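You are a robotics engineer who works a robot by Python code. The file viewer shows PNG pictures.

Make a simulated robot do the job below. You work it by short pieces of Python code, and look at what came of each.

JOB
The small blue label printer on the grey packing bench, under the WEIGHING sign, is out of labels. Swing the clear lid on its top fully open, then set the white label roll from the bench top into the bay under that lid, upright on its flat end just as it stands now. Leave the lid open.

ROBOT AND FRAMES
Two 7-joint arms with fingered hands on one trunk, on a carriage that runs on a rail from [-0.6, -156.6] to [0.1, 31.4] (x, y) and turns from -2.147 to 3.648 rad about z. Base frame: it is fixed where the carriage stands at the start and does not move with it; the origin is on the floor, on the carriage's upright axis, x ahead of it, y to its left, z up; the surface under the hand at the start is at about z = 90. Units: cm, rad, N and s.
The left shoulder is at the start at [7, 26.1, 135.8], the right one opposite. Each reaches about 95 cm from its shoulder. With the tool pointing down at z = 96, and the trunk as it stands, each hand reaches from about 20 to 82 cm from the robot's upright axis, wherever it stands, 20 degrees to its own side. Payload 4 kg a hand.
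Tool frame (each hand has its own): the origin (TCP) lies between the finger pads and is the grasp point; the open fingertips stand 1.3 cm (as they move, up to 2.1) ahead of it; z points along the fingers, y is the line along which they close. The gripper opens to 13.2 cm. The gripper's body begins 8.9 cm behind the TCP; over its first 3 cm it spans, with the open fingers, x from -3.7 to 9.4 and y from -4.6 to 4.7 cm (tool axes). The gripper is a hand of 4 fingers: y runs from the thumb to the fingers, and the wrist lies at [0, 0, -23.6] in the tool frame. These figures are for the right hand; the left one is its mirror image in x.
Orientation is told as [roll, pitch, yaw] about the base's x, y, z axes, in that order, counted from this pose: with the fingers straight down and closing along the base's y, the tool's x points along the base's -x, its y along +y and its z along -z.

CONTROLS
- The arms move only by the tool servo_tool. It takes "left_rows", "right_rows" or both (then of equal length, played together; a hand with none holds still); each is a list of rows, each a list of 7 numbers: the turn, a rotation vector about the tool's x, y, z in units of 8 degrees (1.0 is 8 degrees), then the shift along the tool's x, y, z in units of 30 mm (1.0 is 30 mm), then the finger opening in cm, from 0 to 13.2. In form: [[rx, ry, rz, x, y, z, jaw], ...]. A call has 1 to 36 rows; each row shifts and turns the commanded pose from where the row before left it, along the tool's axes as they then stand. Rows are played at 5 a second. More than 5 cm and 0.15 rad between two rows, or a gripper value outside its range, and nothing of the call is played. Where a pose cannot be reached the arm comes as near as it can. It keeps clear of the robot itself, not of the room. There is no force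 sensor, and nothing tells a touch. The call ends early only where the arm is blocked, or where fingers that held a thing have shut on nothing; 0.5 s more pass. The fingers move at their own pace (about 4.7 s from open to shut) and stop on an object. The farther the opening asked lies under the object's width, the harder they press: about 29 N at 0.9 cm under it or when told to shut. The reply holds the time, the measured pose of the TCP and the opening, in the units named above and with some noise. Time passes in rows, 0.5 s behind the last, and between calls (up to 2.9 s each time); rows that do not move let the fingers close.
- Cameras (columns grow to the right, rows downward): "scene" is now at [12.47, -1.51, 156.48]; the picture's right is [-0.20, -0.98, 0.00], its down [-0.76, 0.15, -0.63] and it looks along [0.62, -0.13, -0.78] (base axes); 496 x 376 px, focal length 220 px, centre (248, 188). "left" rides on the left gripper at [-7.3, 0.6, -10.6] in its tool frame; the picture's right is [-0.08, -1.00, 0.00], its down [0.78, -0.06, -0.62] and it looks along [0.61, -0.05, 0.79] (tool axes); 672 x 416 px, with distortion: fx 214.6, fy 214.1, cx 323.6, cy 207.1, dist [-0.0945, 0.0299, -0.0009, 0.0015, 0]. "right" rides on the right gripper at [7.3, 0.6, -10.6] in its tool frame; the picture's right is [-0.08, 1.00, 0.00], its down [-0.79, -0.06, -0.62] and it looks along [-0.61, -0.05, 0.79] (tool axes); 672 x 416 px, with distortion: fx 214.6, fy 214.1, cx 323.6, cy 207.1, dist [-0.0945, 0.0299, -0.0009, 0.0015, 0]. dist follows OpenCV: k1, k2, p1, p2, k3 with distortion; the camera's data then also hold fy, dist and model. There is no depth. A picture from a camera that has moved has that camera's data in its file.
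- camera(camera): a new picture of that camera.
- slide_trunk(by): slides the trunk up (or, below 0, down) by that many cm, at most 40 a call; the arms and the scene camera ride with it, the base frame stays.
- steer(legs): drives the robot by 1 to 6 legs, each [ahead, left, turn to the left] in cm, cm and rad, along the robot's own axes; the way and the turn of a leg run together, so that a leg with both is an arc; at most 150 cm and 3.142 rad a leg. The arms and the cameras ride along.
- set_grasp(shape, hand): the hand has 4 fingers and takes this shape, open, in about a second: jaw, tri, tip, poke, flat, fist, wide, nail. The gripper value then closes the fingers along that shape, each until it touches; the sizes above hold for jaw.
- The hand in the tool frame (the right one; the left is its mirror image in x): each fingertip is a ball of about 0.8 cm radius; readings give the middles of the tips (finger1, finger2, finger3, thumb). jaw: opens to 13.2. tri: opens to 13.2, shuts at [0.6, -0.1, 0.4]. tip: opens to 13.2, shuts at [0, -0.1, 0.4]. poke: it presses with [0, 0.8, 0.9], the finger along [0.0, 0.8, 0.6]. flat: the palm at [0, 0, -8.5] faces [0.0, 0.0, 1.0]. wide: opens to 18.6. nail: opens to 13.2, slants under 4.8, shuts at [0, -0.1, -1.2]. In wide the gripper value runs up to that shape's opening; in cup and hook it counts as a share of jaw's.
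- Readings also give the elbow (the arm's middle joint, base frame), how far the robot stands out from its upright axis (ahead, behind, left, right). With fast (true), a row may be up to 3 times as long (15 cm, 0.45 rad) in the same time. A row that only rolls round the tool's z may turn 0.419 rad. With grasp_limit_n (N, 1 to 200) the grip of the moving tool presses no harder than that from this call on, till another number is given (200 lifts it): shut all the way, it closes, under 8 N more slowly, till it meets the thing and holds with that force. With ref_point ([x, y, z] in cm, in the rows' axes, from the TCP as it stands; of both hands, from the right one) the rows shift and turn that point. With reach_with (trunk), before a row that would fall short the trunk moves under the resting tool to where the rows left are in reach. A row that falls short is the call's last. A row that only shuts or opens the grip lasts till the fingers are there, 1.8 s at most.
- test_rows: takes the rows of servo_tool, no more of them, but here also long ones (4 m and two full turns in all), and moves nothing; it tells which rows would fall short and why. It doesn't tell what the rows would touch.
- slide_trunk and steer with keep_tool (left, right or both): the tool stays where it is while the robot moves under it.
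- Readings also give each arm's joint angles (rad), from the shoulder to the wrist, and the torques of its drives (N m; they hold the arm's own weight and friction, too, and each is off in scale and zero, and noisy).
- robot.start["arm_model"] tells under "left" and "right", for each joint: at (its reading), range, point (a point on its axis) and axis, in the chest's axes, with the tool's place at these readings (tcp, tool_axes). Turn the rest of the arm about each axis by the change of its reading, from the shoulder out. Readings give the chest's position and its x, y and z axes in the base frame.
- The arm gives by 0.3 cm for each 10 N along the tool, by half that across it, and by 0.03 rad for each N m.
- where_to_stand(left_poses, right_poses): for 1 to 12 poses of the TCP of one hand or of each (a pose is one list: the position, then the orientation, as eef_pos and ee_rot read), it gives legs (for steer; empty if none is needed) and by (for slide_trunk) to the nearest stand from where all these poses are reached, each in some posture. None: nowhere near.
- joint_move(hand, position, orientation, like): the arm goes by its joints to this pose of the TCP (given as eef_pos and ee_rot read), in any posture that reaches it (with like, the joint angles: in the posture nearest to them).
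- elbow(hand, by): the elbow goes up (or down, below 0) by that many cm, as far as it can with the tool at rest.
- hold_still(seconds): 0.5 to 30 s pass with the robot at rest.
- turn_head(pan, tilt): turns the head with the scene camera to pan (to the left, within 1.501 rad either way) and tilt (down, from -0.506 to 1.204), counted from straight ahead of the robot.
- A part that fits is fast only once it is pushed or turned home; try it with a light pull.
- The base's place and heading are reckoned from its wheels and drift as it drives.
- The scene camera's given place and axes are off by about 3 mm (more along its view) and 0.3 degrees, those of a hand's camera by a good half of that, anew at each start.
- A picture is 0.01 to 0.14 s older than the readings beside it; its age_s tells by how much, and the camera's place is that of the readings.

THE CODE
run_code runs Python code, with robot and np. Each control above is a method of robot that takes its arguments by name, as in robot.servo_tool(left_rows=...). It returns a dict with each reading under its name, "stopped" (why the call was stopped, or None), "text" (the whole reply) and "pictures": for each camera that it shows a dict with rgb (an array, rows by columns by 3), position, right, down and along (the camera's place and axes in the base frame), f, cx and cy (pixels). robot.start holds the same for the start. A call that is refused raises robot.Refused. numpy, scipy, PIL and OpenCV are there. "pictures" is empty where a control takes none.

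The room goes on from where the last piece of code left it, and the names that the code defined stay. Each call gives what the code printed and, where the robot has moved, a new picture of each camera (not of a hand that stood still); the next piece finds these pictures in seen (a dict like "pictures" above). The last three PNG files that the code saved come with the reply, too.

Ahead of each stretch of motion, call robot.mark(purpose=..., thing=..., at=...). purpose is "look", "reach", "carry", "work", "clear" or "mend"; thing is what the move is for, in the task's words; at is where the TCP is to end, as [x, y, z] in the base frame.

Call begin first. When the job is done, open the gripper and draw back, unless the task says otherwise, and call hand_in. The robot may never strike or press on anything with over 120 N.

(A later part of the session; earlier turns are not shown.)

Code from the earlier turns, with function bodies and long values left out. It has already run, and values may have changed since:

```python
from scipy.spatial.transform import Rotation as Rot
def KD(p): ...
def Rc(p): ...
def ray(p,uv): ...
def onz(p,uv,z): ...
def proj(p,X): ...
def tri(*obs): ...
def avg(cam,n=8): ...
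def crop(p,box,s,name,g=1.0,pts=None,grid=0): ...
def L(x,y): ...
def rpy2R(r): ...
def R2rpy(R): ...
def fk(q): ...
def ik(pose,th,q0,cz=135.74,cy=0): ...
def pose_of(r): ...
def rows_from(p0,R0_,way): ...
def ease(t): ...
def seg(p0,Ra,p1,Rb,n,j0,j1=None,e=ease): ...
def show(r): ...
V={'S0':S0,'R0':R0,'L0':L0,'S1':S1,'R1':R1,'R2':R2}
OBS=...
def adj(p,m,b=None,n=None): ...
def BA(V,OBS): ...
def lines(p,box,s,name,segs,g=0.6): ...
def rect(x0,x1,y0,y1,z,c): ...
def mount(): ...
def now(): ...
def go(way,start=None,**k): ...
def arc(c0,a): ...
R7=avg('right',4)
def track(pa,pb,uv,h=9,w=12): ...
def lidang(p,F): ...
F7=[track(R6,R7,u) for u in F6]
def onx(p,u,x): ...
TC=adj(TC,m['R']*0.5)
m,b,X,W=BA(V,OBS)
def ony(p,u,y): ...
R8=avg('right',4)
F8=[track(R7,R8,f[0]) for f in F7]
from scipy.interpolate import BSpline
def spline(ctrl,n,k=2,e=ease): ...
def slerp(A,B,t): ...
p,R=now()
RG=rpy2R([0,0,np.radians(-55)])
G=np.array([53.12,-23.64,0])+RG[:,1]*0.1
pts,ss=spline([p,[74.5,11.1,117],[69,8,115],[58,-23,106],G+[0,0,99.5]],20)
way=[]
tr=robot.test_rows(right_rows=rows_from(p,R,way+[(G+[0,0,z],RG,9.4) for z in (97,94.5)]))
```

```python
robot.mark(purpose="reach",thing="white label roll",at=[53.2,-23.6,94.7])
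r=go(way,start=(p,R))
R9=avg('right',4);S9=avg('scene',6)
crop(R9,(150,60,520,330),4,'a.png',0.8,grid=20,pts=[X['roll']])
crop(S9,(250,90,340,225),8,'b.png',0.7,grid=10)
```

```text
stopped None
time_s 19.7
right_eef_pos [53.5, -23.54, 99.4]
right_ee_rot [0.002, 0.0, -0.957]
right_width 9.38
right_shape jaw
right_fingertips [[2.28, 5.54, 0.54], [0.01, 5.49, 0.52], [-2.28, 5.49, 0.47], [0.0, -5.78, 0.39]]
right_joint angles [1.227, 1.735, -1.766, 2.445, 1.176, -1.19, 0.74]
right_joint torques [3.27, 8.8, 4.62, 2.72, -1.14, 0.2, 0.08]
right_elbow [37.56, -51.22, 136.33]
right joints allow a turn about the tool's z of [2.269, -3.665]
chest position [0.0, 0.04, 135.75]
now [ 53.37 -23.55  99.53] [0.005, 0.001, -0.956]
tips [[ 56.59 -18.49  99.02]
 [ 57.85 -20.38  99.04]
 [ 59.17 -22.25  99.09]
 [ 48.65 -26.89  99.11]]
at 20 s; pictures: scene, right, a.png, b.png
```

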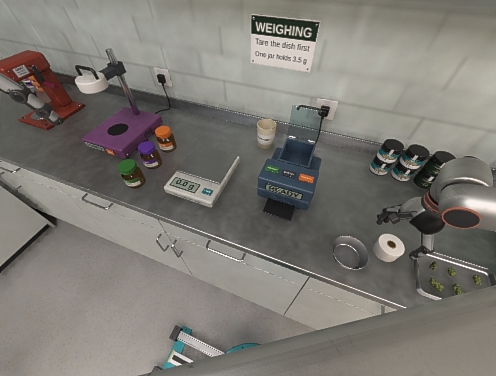

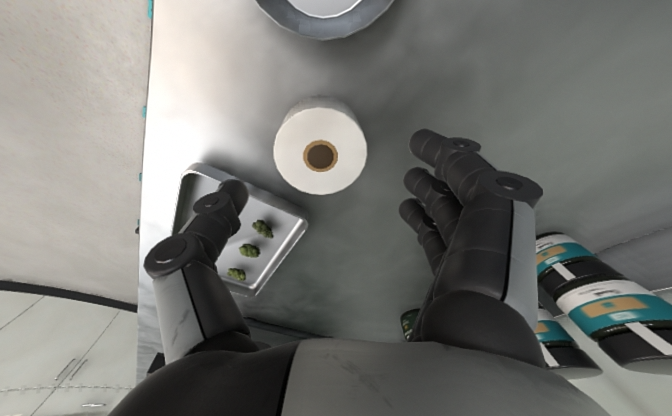

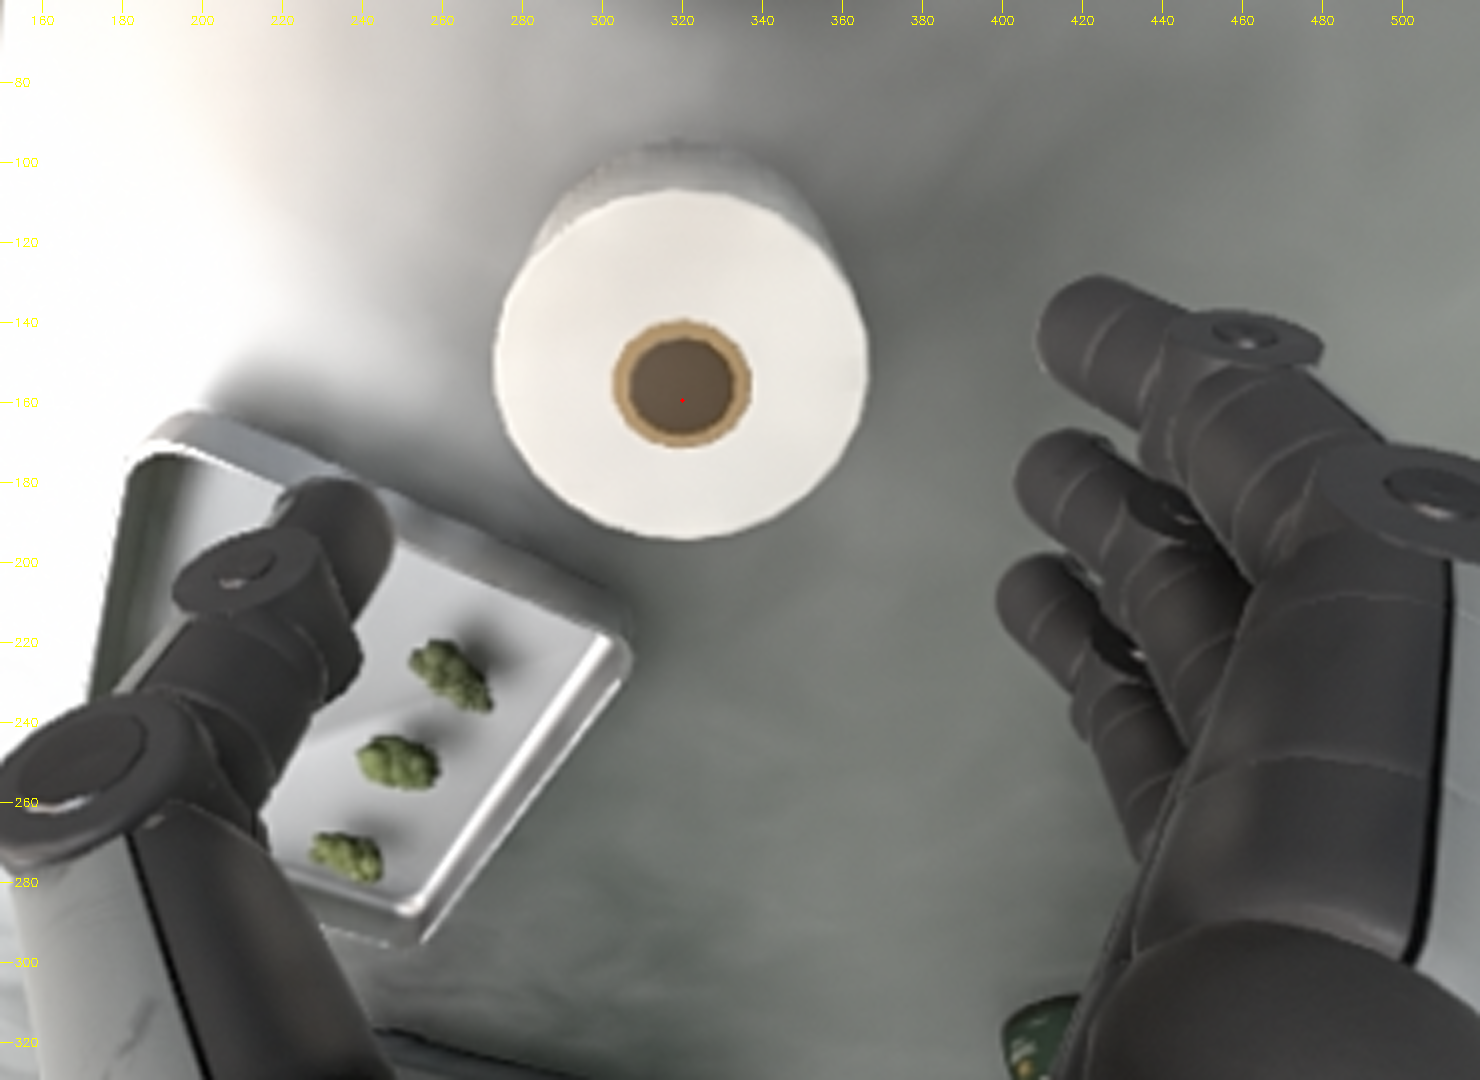

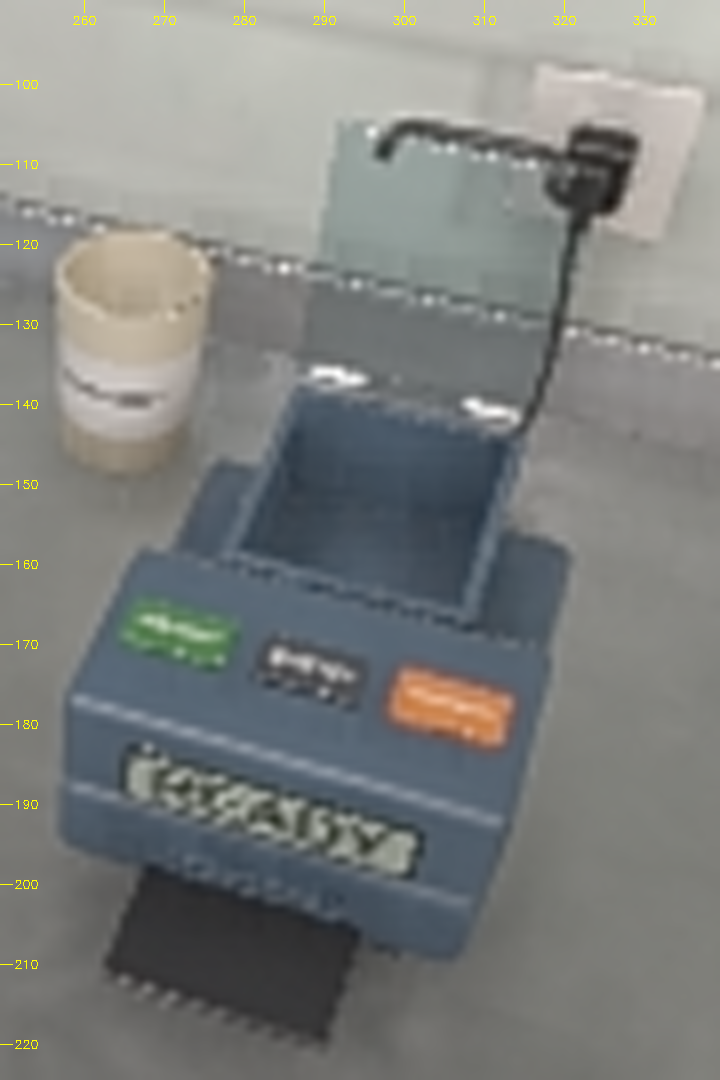

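```python
V['R9']=R9;OBS['roll']['R9']=(320,156)
m,b,X,W=BA(V,OBS)
print({k:np.r_[v[:3],np.degrees(v[3:])] for k,v in m.items()})
for k in ['roll','hL','hR','rimFL','rimFR','inFL','inFR','inBR','inBL']: print(k,X[k])
print([np.linalg.norm((onz(W['R9'],u,X['roll'][2])-X['roll'])[:2]).round(2) for u in [(273,151),(366.7,151),(320,106.5),(320,194.3)]])
for z in (89.8,90,90.2): print(z,np.linalg.norm((onz(W['R9'],(320,95),z)-X['roll'])[:2]))
print('9.4 thumb',onx(TC,(211,201),1.0),onx(TC,(169.5,249),1.1),'finger1',onx(TC,(460.5,143.3),3.25),onx(TC,(509,183),3.35))
crop(R9,(140,100,580,416),3,'a.png',0.5,grid=20)
```

```text
cost 87.08166218740016 147
{'S': array([-0.04, -0.01,  0.3 , -0.05, -0.11,  0.08]), 'R': array([-0.06,  0.12,  0.35, -0.15,  0.1 ,  0.07]), 'L': array([ 0.01,  0.13, -0.08, -0.11,  0.03,  0.14])}
roll [ 53.12 -23.65  94.85]
hL [ 81.68  14.85 102.5 ]
hR [ 81.66   7.34 102.5 ]
rimFL [ 68.53  16.84 101.48]
rimFR [ 68.48   5.46 101.56]
inFL [ 69.21  16.19 101.52]
inFR [ 69.16   6.13 101.6 ]
inBR [ 80.92   6.04 101.56]
inBL [ 81.04  16.16 101.53]
[np.float64(3.56), np.float64(3.54), np.float64(3.59), np.float64(3.56)]
89.8 3.4076684347497515
90 3.443258125423605
90.2 3.4788483305095546
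9.4 thumb [ 1.   -5.9  -1.63] [ 1.1  -6.25 -5.03] finger1 [ 3.25  6.33 -1.63] [ 3.35  6.08 -5.08]
at 20 s; pictures: a.png
```

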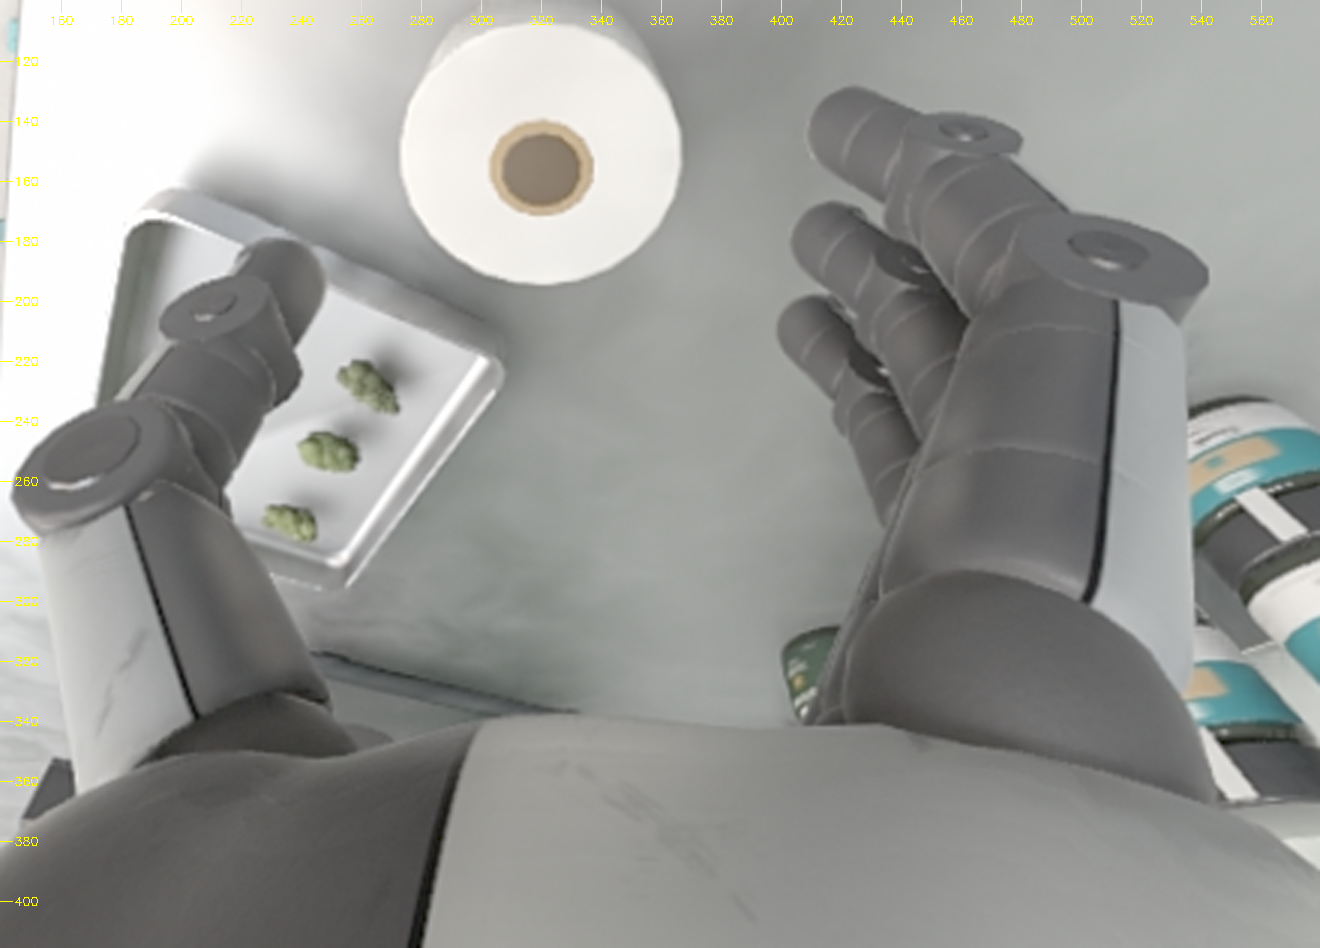

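```python
from scipy.optimize import minimize,fsolve
def fing(ty,k=0.55):
    def J(a):
        b0=np.array([1.9,-8.7]);u=lambda t:np.array([np.sin(t),np.cos(t)])
        P_=b0+5.53*u(a[0]);D=P_+3.46*u(a[0]-a[1]);T=D+2.27*u(a[0]-a[1]*(1+k));return T,D,P_,b0
    a=fsolve(lambda a:J(a)[0]-[ty,0.52],[0.8,0.8]);return np.array(J(a))
for ty in (7.4,5.5,4.35,3.7): print(fing(ty).ravel())
def handpts(side=3.7,mid=4.35,th=4.45):
    out=[]
    chains=[np.c_[[x]*4,fing(ty)] for x,ty in ((2.3,side),(0,mid),(-2.3,side))]
    chains.append(np.array([[0,-th,.4],[0,-4.95-(th-4.45)*.72,-1.63],[0,-6.15,-5.0],[0,-2,-8.8]]))
    for c in chains:
        rad=[.8,.92,1.08,1.1]
        for i in range(3):
            for t in np.linspace(0,1,9): out.append([*(c[i]*(1-t)+c[i+1]*t),rad[i]*(1-t)+rad[i+1]*t])
    return np.array(out),np.array([c[0] for c in chains])
BX=(69.19,80.98,6.09,16.17,101.55)
def clear(P_,rad):
    x,y,z=P_.T;dz=np.maximum(z-BX[4],0);o=[]
    for d in (x-BX[0],BX[1]-x,y-BX[2],BX[3]-y):
        o.append((np.where(d>0,np.hypot(d,dz),np.where(dz>0,dz,d))-rad).min())
    a=np.radians(10);dl=-(x-81.6)*np.cos(a)+(z-102.45)*np.sin(a)-0.5
    o.append((dl-rad)[z>102.3].min());return np.array(o)
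HP,TP=handpts()
def ev(v,depth=0.8,HP=HP):
    xc,yc,yaw,pit,rol=v
    R=Rot.from_euler('xy',[rol,pit],degrees=True).as_matrix()@rpy2R([0,0,np.radians(yaw)])
    T=TP@R.T;z=100.92-depth-T[:,2].max();o=np.array([xc,yc,z])
    return np.r_[clear(HP[:,:3]@R.T+o,HP[:,3]),yc-3.57-BX[2],BX[3]-yc-3.57],z,T[:,2]+z
for yaw in (-90,-70,-62,-55,-48,48,55,62,70,90):
  for pit in (0,-5):
    s=minimize(lambda u:-ev([u[0],u[1],yaw,pit,0])[0].min(),[75,10.8],method='Nelder-Mead')
    print(yaw,pit,s.x,round(-s.fun,2),*ev([*s.x,yaw,pit,0]))
```

```text
[ 7.4   0.52  7.2  -1.74  6.   -4.99  1.9  -8.7 ]
[ 5.5   0.52  6.3  -1.6   6.06 -5.06  1.9  -8.7 ]
[ 4.35  0.52  5.57 -1.39  5.86 -4.84  1.9  -8.7 ]
[ 3.7   0.52  5.11 -1.26  5.69 -4.67  1.9  -8.7 ]
-90 0 [74.71 11.09] -0.19 [-0.19 -0.13  1.79  1.87 -0.19  1.43  1.51] 100.52000000000001 [100.   100.   100.   100.12]
-90 -5 [75.02 10.8 ] -0.29 [-0.29 -0.17  1.51  2.17 -0.29  1.14  1.8 ] 100.25889376205474 [100.06 100.12 100.06  99.47]
-70 0 [74.48 11.11] -0.13 [-0.13  0.02  2.46  0.25 -0.13  1.45  1.49] 100.52000000000001 [100.   100.   100.   100.12]
-70 -5 [74.82 11.07] -0.18 [-0.18 -0.09  2.31  0.31 -0.18  1.41  1.53] 100.26643194708676 [ 99.98 100.1  100.12  99.5 ]
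-62 0 [74.36 10.47] 0.02 [0.02 0.13 1.21 0.37 0.02 0.81 2.13] 100.52000000000001 [100.   100.   100.   100.12]
-62 -5 [74.68 10.45] -0.04 [-0.04  0.03  1.06  0.39 -0.04  0.79  2.15] 100.25918218760195 [ 99.93 100.08 100.12  99.52]
-55 0 [74.27 10.13] 0.23 [0.23 0.3  0.38 0.32 0.23 0.47 2.47] 100.52000000000001 [100.   100.   100.   100.12]
-55 -5 [74.57 10.24] 0.17 [0.17 0.21 0.34 0.21 0.17 0.58 2.36] 100.2588860603223 [ 99.89 100.05 100.12  99.54]
-48 0 [74.21 10.18] -0.03 [ 0.53  0.52 -0.03 -0.03  0.48  0.52  2.42] 100.52000000000001 [100.   100.   100.   100.12]
-48 -5 [74.84 10.23] -0.1 [ 0.8   0.1  -0.1  -0.1   0.06  0.57  2.37] 100.26424196536098 [ 99.85 100.03 100.12  99.58]
48 0 [75.71 10.18] -0.03 [ 0.29  0.77 -0.03 -0.03  0.25  0.52  2.42] 100.52000000000001 [100.   100.   100.   100.12]
48 -5 [75.99 10.13] -0.07 [ 0.28  0.62 -0.07 -0.07  0.43  0.47  2.47] 100.23025431964736 [ 99.34  99.43  99.61 100.12]
55 0 [75.54 10.01] -0.04 [-0.04  0.57  0.27  0.44 -0.04  0.35  2.59] 100.52000000000001 [100.   100.   100.   100.12]
55 -5 [75.94 10.27] 0.03 [0.03 0.32 0.52 0.11 0.03 0.61 2.33] 100.20077544768415 [ 99.3   99.37  99.53 100.12]
62 0 [75.39 10.66] -0.28 [-0.28  0.42  1.4   0.18 -0.28  1.    1.94] 100.52000000000001 [100.   100.   100.   100.12]
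62 -5 [75.79 10.63] -0.21 [-0.21  0.16  1.37  0.13 -0.21  0.97  1.97] 100.1760327872169 [ 99.28  99.32  99.47 100.12]
70 0 [75.2  11.06] -0.44 [-0.44  0.33  2.41  0.31 -0.44  1.4   1.54] 100.52000000000001 [100.   100.   100.   100.12]
70 -5 [75.62 11.03] -0.38 [-0.38  0.06  2.38  0.27 -0.38  1.37  1.57] 100.15402462221675 [ 99.26  99.28  99.4  100.12]
90 0 [74.94 10.8 ] -0.55 [-0.55  0.29  1.5   2.15 -0.55  1.14  1.8 ] 100.52000000000001 [100.   100.   100.   100.12]
90 -5 [75.38 10.77] -0.5 [-0.5   0.01  1.43  2.15 -0.5   1.11  1.83] 100.13063482400962 [ 99.29  99.23  99.29 100.12]
at 20 s; pictures: none, as the robot has not moved
```

```python
p,R=now();g=G+[0,0,94.5]
way=seg(p,R,g,RG,6,9.4,8.3)+[(g,RG,5.5)]*3
r=go(way,start=(p,R),grasp_limit_n=8)
R10=avg('right',4)
crop(R10,(140,100,580,370),3,'a.png',0.8,grid=20)
```

```text
stopped None
time_s 22.6
right_eef_pos [53.35, -23.56, 94.3]
right_ee_rot [0.0, 0.0, -0.957]
right_width 6.28
right_shape jaw
right_fingertips [[2.32, 3.37, 0.51], [-0.01, 4.03, 0.44], [-2.31, 3.49, 0.47], [-0.02, -4.42, 0.44]]
right_joint angles [1.14, 1.662, -1.847, 2.37, 1.047, -1.068, 0.796]
right_joint torques [4.57, 10.64, 4.47, 4.27, -1.04, 0.28, 0.04]
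right_elbow [39.52, -49.87, 135.38]
right joints allow a turn about the tool's z of [2.094, -3.665]
chest position [0.01, 0.04, 135.75]
now [ 53.11 -23.68  94.31] [0.002, -0.0, -0.958]
tips [[ 54.53 -19.84  93.81]
 [ 56.41 -21.37  93.88]
 [ 57.29 -23.56  93.85]
 [ 49.5  -26.24  93.86]]
at 23 s; pictures: scene, right, a.png
```

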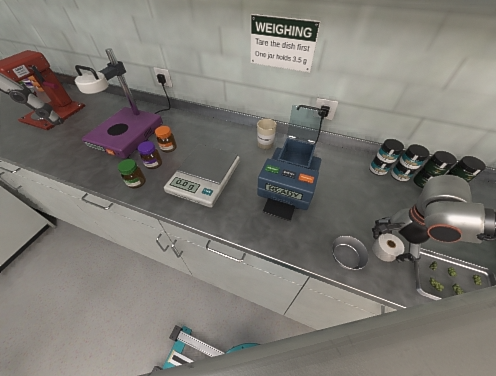

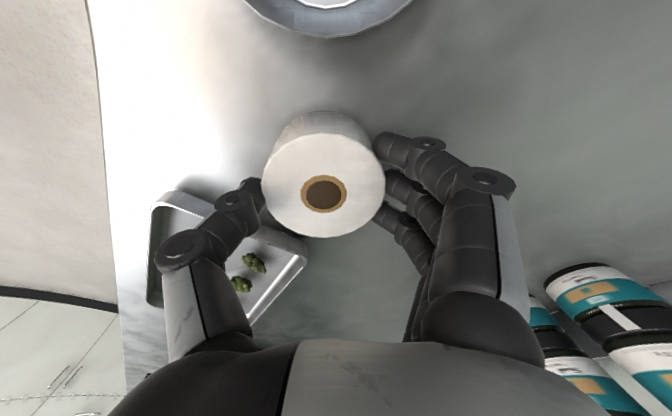

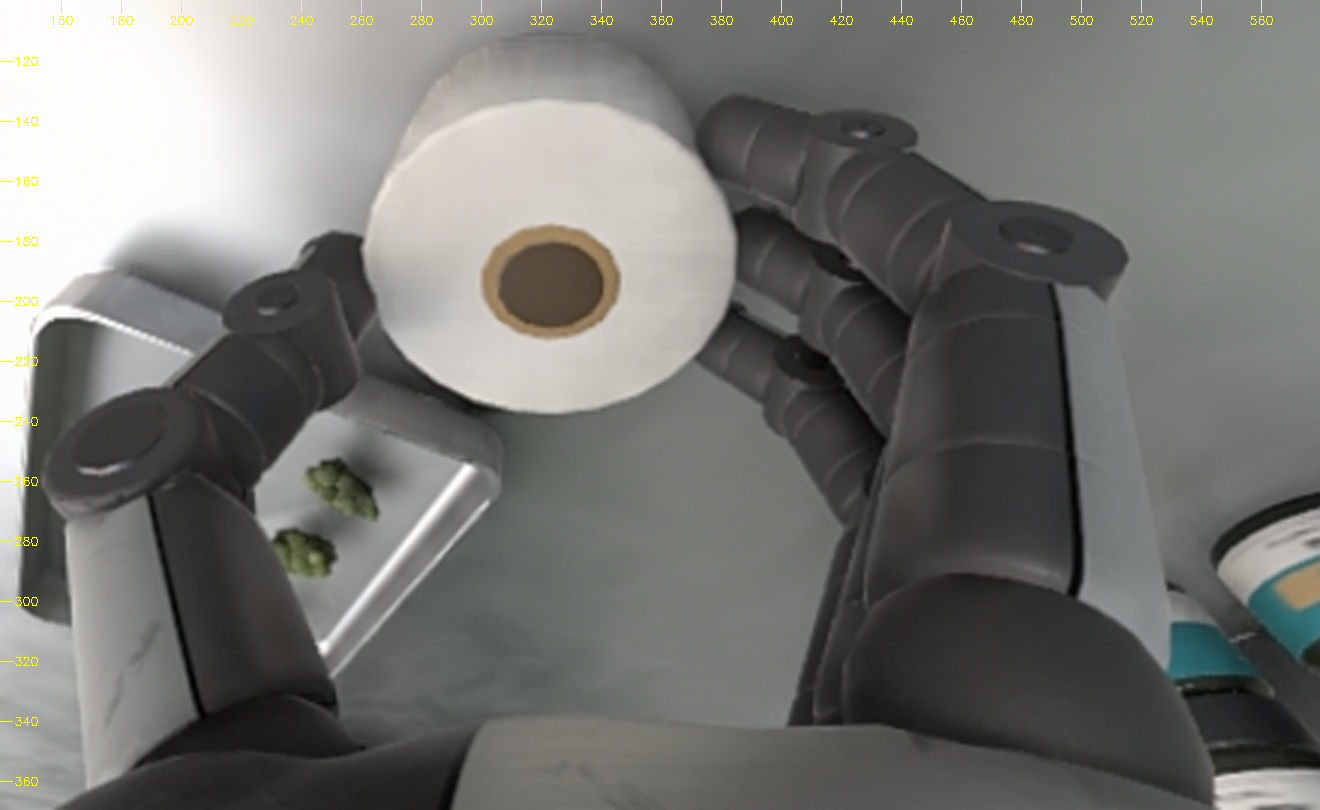

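```python
print('thumb',onx(TC,(232,199),1.0),onx(TC,(179,244.5),1.1),'finger1',onx(TC,(427,142.5),3.25),onx(TC,(485,177.5),3.35),fing(3.4).ravel())
HP,TP=handpts(3.43,4.03,4.42)
for yaw in (-58,-55,-52,-49):
    s=minimize(lambda u:-ev([u[0],u[1],yaw,0,0],1.0,HP)[0].min(),[74.4,10.3],method='Nelder-Mead')
    print(yaw,s.x,round(-s.fun,2),*ev([*s.x,yaw,0,0],1.0,HP))
B=np.array([74.4,10.25,0])
p,R=now();zpick=p[2]
pts,ss=spline([p,p+[0.5,0,6.5],[62,-15,110],[72.5,7,111],B+[0,0,110],B+[0,0,106.8]],20)
way=[(q,slerp(R,RG,s/ss[-1]),5.5) for q,s in zip(pts,ss)]
print(pts)
tr=robot.test_rows(right_rows=rows_from(p,R,way));print(tr['text'])
if tr['text'].startswith('every'):
    robot.mark(purpose="carry",thing="white label roll",at=[74.4,10.25,100.4])
    r=go(way,start=(p,R))
    R11=avg('right',4);S11=avg('scene',4)
    crop(R11,(140,0,580,330),3,'a.png',0.7,grid=20)
```

```text
thumb [ 1.   -4.74 -1.58] [ 1.1  -5.94 -4.8 ] finger1 [ 3.25  4.92 -1.35] [ 3.35  5.55 -4.68] [ 3.4   0.52  4.89 -1.19  5.59 -4.58  1.9  -8.7 ]
-58 [74.34 10.13] 0.12 [0.12 0.31 0.56 0.55 0.12 0.47 2.47] 100.32000000000001 [99.8  99.8  99.8  99.92]
-55 [74.3  10.17] 0.22 [0.22 0.39 0.39 0.37 0.22 0.51 2.43] 100.32000000000001 [99.8  99.8  99.8  99.92]
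-52 [74.21 10.19] 0.21 [0.29 0.52 0.21 0.21 0.38 0.53 2.41] 100.32000000000001 [99.8  99.8  99.8  99.92]
-49 [74.09 10.23] 0.06 [0.33 0.72 0.06 0.06 0.6  0.57 2.37] 100.32000000000001 [99.8  99.8  99.8  99.92]
[[ 53.14 -23.68  94.68]
 [ 53.26 -23.63  95.73]
 [ 53.57 -23.43  97.35]
 [ 54.17 -22.92  99.41]
 [ 55.17 -21.99 101.68]
 [ 56.6  -20.57 103.95]
 [ 58.41 -18.69 106.04]
 [ 60.35 -16.23 107.75]
 [ 62.29 -13.3  108.99]
 [ 64.15 -10.09 109.81]
 [ 65.9   -6.75 110.3 ]
 [ 67.53  -3.41 110.53]
 [ 69.08  -0.18 110.65]
 [ 70.53   2.83 110.73]
 [ 71.87   5.56 110.74]
 [ 73.07   7.93 110.63]
 [ 74.03   9.61 109.75]
 [ 74.34  10.15 108.22]
 [ 74.4   10.24 107.17]
 [ 74.4   10.25 106.8 ]]
every row is in reach
right fingertips at the last pose, as now bent (base frame): [[76.2, 14.1, 106.0], [78.0, 12.6, 106.0], [78.9, 10.4, 106.0], [71.1, 7.8, 106.2]]
stopped None
time_s 27.1
right_eef_pos [74.71, 10.32, 106.45]
right_ee_rot [-0.005, 0.003, -0.966]
right_width 6.25
right_shape jaw
right_fingertips [[2.32, 3.37, 0.51], [-0.01, 4.03, 0.44], [-2.31, 3.49, 0.47], [-0.02, -4.42, 0.44]]
right_joint angles [1.461, 0.681, -1.546, 1.426, 1.499, -1.518, 0.712]
right_joint torques [21.59, 2.78, 6.18, 1.04, -1.5, 0.32, 0.15]
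right_elbow [57.35, -19.28, 132.32]
right joints allow a turn about the tool's z of [2.269, -3.665]
chest position [0.11, -0.05, 135.49]
now [ 74.53  10.17 106.55] [-0.005, 0.003, -0.967]
tips [[ 75.98  13.99 106.03]
 [ 77.85  12.45 106.09]
 [ 78.71  10.25 106.05]
 [ 70.9    7.64 106.13]]
at 27 s; pictures: scene, right, a.png
```

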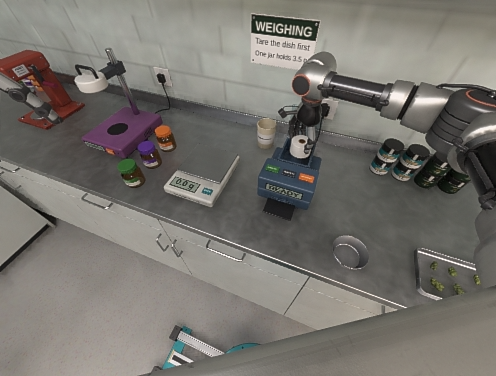

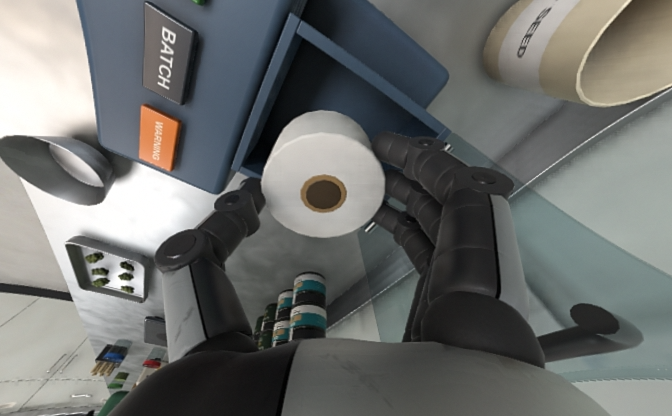

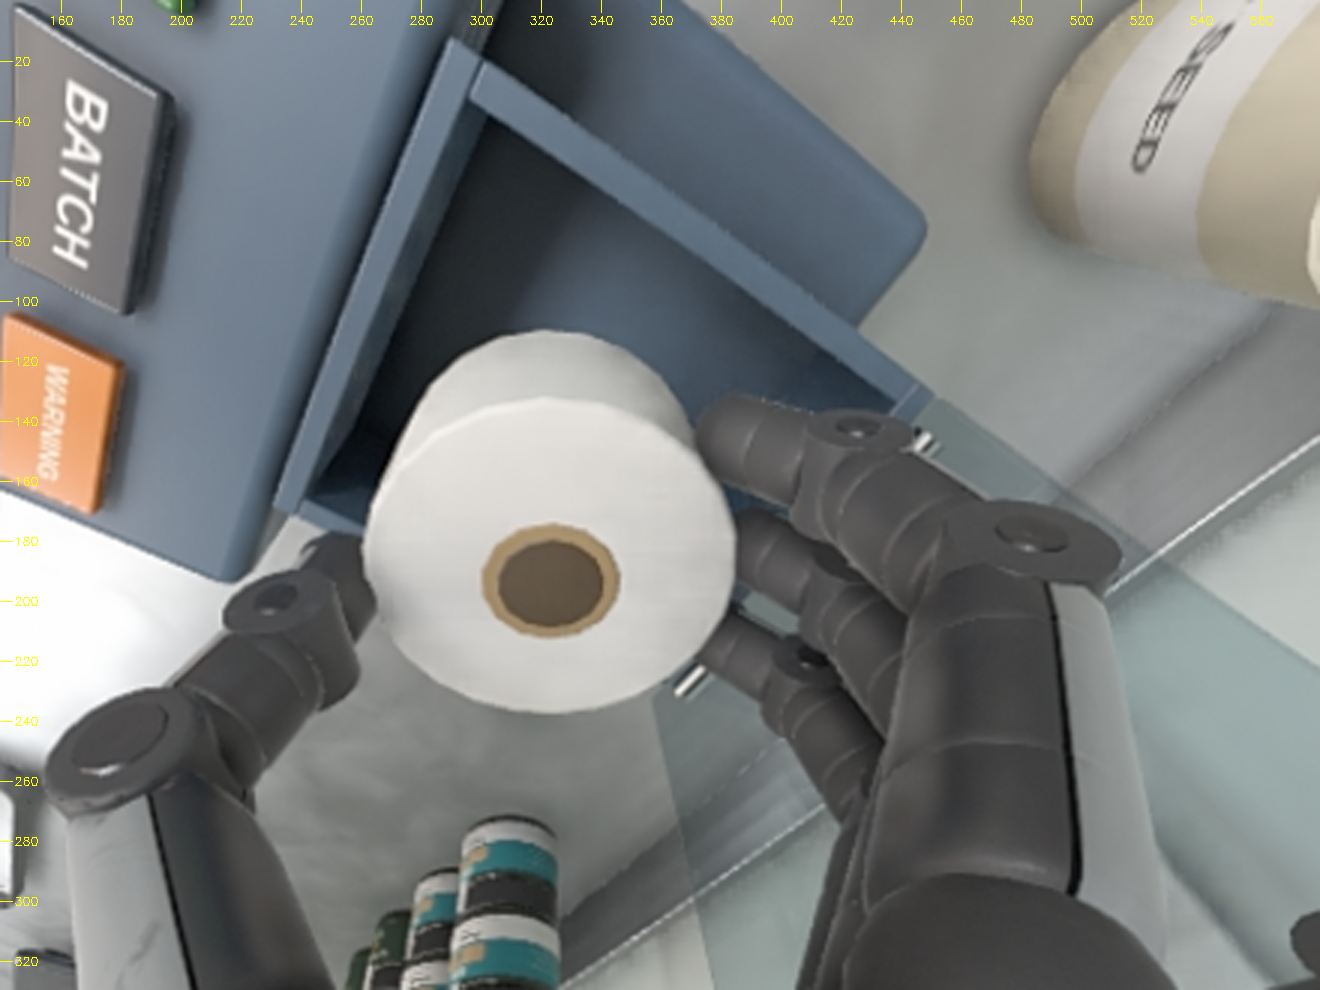

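```python
W11=adj(R11,m['R'])
U={'rimFL':(289,11.5),'inFL':(296,33),'inFR':(240.7,165.5),'rimFR':(230.7,169)}
for k,u in U.items(): print(k,onz(W11,u,101.55),X[k])
print(onz(W11,(437,136),101.55),onz(W11,(451,131.5),101.55))
V['R11']=R11
for k,u in U.items(): OBS[k]['R11']=u
OBS['oBL']['R11']=(179,120);OBS['oBR']['R11']=(171.5,171.5);OBS['oFL']['R11']=(141,104)
m,b,X,W=BA(V,OBS)
print({k:np.r_[v[:3],np.degrees(v[3:])] for k,v in m.items()})
for k in ['roll','hL','hR','rimFL','rimFR','inFL','inFR','inBR','inBL']: print(k,X[k])
xb=(X['inBR'][0]+X['inBL'][0])/2
print([onx(W['R5'],u,xb) for u in [(283,129),(365,122.5)]],ony(W['R5'],(260,44),X['inFR'][1]),ony(W['R5'],(375.5,32),X['inFL'][1]))
print(mount()[0],W['R11']['position']-adj(R11,m['R'])['position'])
segs=rect(69.19,80.98,6.09,16.17,101.55,(0,255,0))+rect(69.19,80.98,6.09,16.17,96.1,(255,0,0))
lines(W['R11'],(220,0,470,200),5,'a.png',segs,g=0.4)
crop(R11,(220,0,470,200),5,'b.png',0.4,grid=20)
```

```text
rimFL [ 68.44  16.67 101.55] [ 68.53  16.84 101.48]
inFL [ 69.22  15.99 101.55] [ 69.21  16.19 101.52]
inFR [ 69.12   6.02 101.55] [ 69.16   6.13 101.6 ]
rimFR [ 68.49   5.29 101.55] [ 68.48   5.46 101.56]
[ 80.97  15.8  101.55] [ 81.62  16.6  101.55]
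cost 108.52734181341607 161
{'S': array([-0.02,  0.05,  0.33, -0.07, -0.11,  0.11]), 'R': array([-0.1 ,  0.04,  0.29, -0.17,  0.07,  0.08]), 'L': array([ 0.06,  0.13,  0.  , -0.12, -0.  ,  0.13])}
roll [ 53.06 -23.67  94.74]
hL [ 81.6   14.8  102.45]
hR [ 81.57   7.29 102.45]
rimFL [ 68.38  16.76 101.53]
rimFR [ 68.38   5.43 101.53]
inFL [ 69.11  16.12 101.5 ]
inFR [ 69.04   6.11 101.58]
inBR [ 80.84   5.99 101.51]
inBL [ 80.96  16.11 101.48]
[array([80.9 ,  5.95, 96.08]), array([80.9 , 16.05, 96.12])] [71.28  6.11 96.16] [71.3  16.12 96.09]
[  7.38   0.48 -10.75] [-0.    0.03  0.04]
at 27 s; pictures: a.png, b.png
```

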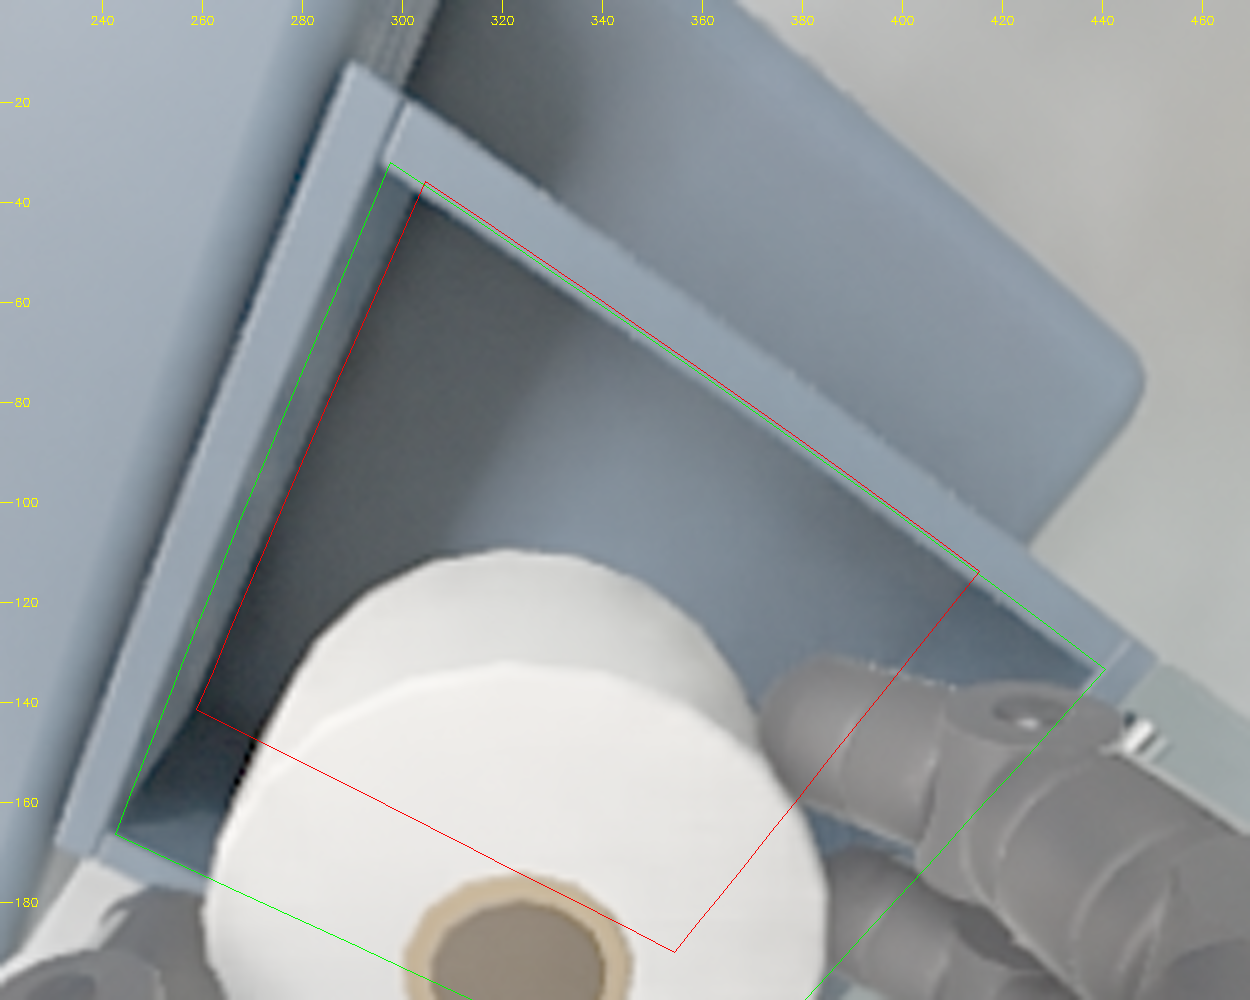

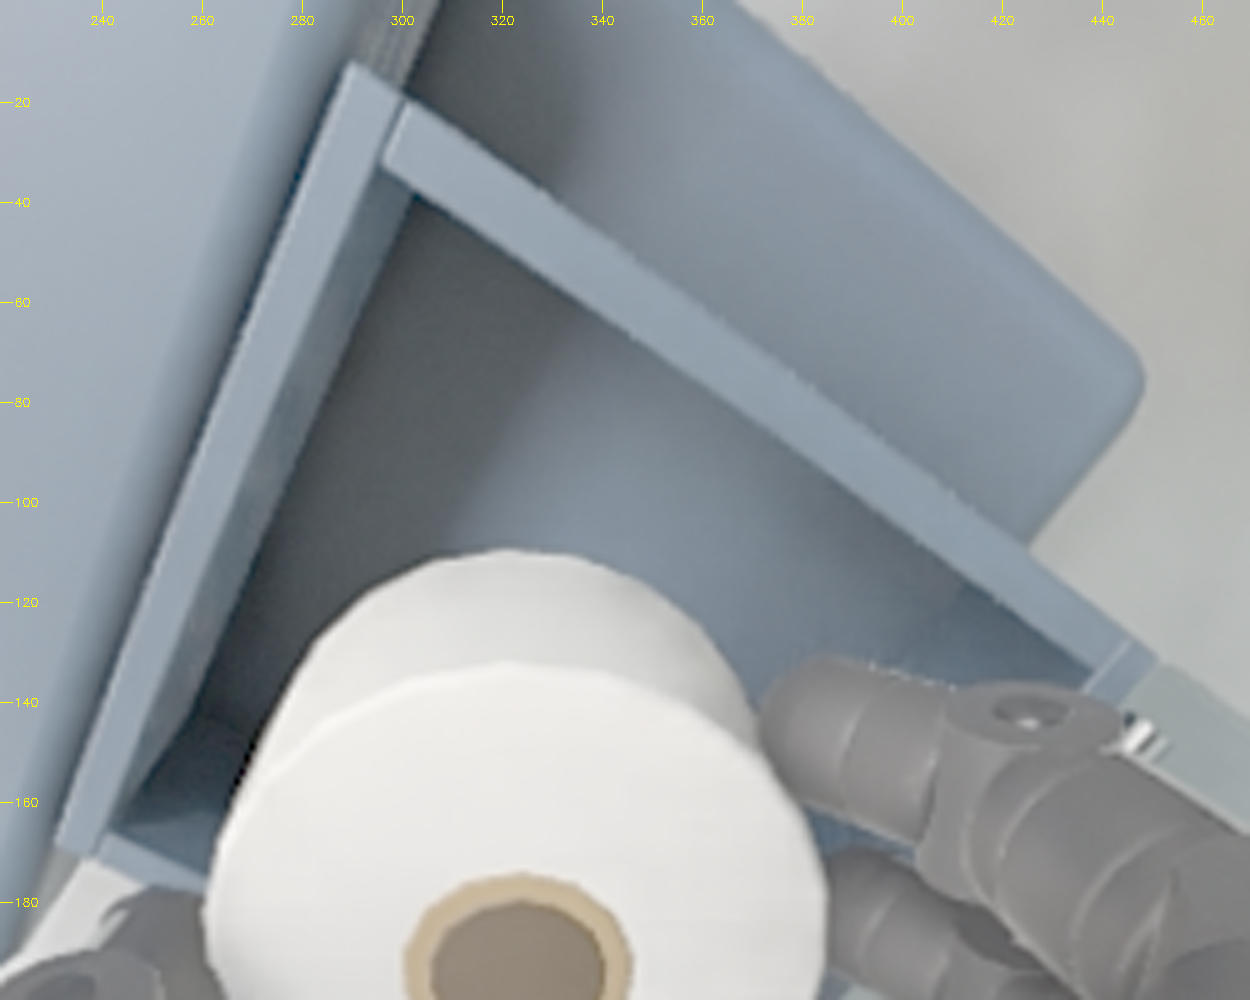

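```python
p,R=now();RP=rpy2R([0,0,np.radians(-54.3)]);B=np.array([74.22,10.1,100.38])
way=[]
n=10
for i in range(1,n+1):
    t=ease(i/n);u=ease(min(1,i/4))
    way.append((np.r_[p[:2]+(B-p)[:2]*u,p[2]+(B-p)[2]*t],slerp(R,RP,u),5.5))
r=go(way,start=(p,R))
R12=avg('right',4);S12=avg('scene',4)
print(track(R11,R12,(323,193),h=26))
crop(R12,(140,30,580,360),3,'a.png',0.6,grid=20)
```

```text
stopped None
time_s 29.3
right_eef_pos [74.26, 10.24, 100.28]
right_ee_rot [0.0, -0.005, -0.943]
right_width 6.25
right_shape jaw
right_fingertips [[2.32, 3.37, 0.51], [-0.01, 4.03, 0.44], [-2.31, 3.49, 0.47], [-0.02, -4.42, 0.44]]
right_joint angles [1.374, 0.667, -1.585, 1.401, 1.436, -1.414, 0.693]
right_joint torques [20.91, 3.47, 5.81, 2.0, -1.44, 0.26, 0.17]
right_elbow [56.92, -18.92, 129.41]
right joints allow a turn about the tool's z of [2.269, -3.665]
chest position [-0.05, -0.02, 135.75]
now [ 74.33  10.1  100.36] [-0.003, -0.004, -0.942]
tips [[75.69 13.95 99.84]
 [77.6  12.46 99.91]
 [78.52 10.28 99.9 ]
 [70.77  7.48 99.94]]
(array([323., 193.]), 1.0)
at 29 s; pictures: scene, right, a.png
```

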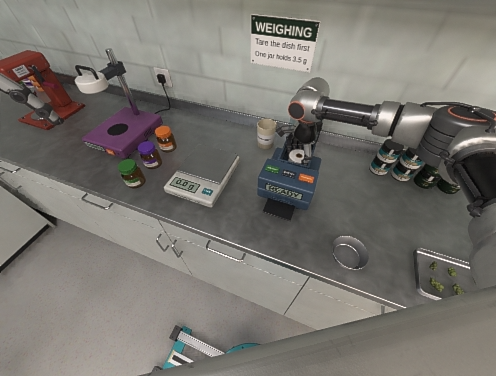

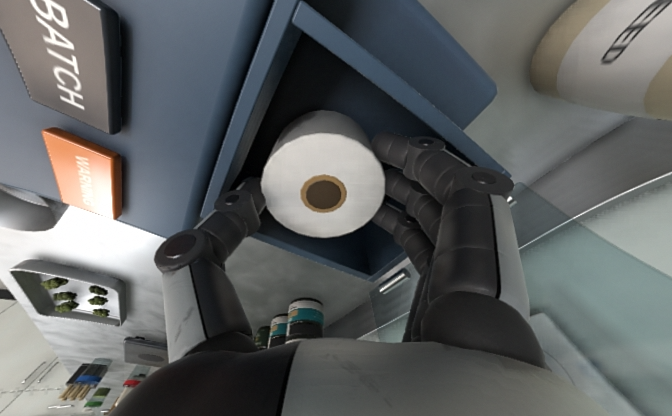

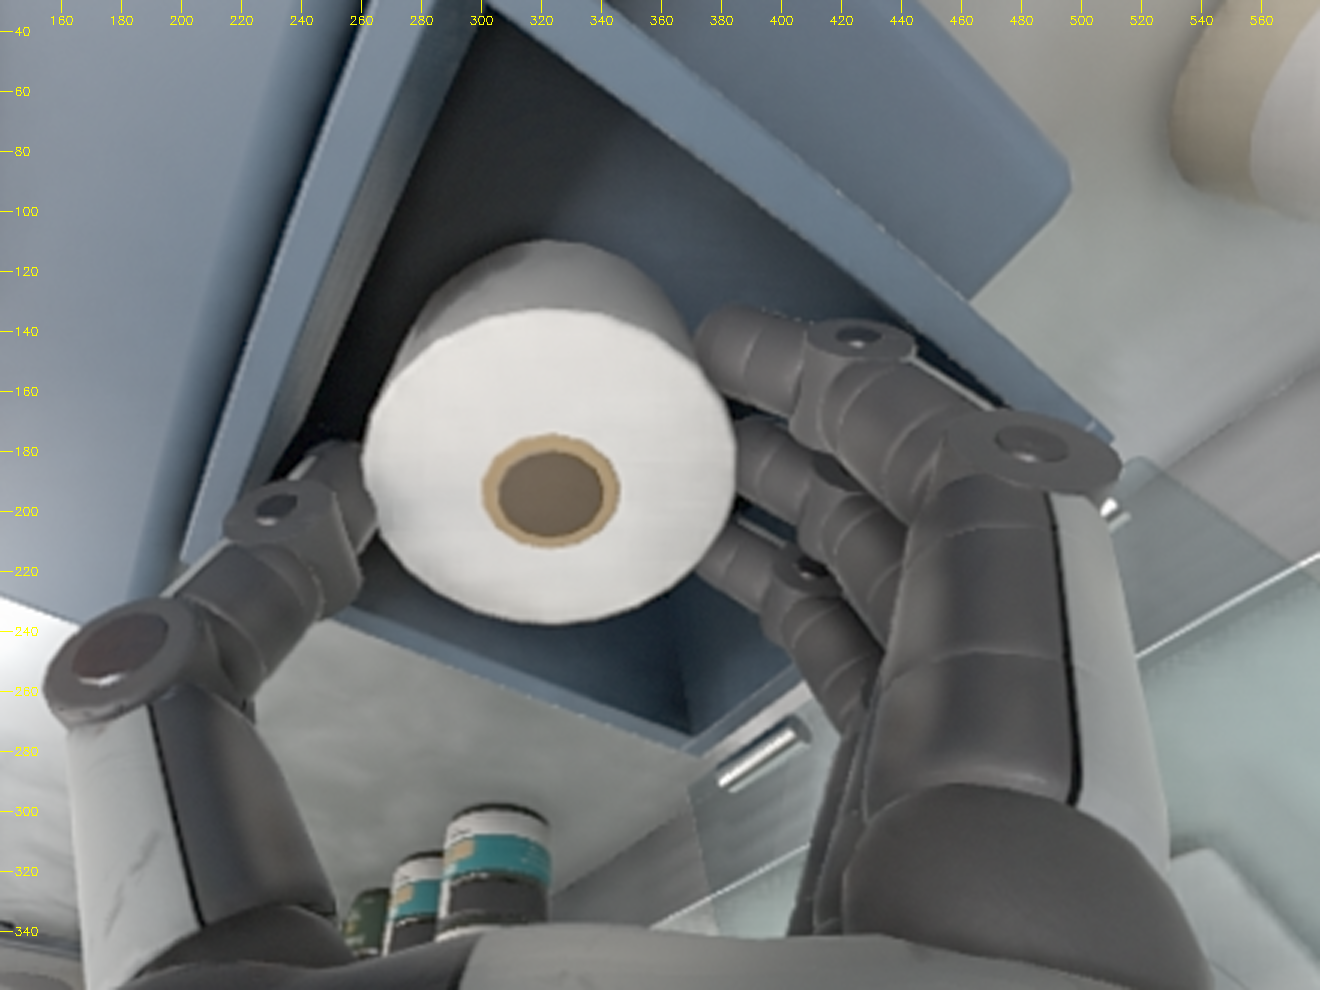

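```python
p,R=now()
robot.mark(purpose="clear",thing="white label roll",at=[66,6,118])
q=p+[0,0,-0.1]
r=go([(q,R,5.5),(q,R,7.1),(q,R,7.1)],start=(p,R))
R13=avg('right',4)
print(track(R12,R13,(323,193),h=26),track(R12,R13,(393,280),h=16))
crop(R13,(140,30,580,360),3,'a.png',0.6,grid=20)
```

```text
stopped None
time_s 31.0
right_eef_pos [74.42, 10.22, 100.33]
right_ee_rot [0.0, -0.005, -0.943]
right_width 7.1
right_shape jaw
right_fingertips [[2.32, 4.18, 0.41], [-0.06, 4.37, 0.51], [-2.34, 4.19, 0.42], [0.08, -4.66, 0.4]]
right_joint angles [1.372, 0.665, -1.587, 1.398, 1.435, -1.412, 0.691]
right_joint torques [21.0, 3.62, 5.89, 0.68, -2.13, 0.69, 0.19]
right_elbow [57.01, -18.56, 129.45]
right joints allow a turn about the tool's z of [2.269, -3.665]
chest position [-0.07, 0.1, 135.81]
now [ 74.39  10.14 100.37] [0.0, -0.006, -0.942]
tips [[76.41 14.47 99.94]
 [77.96 12.66 99.86]
 [79.16 10.71 99.96]
 [70.57  7.46 99.96]]
(array([324. , 194.5]), 1.0) (array([393.38, 281.5 ]), 0.99)
at 31 s; pictures: scene, right, a.png
```

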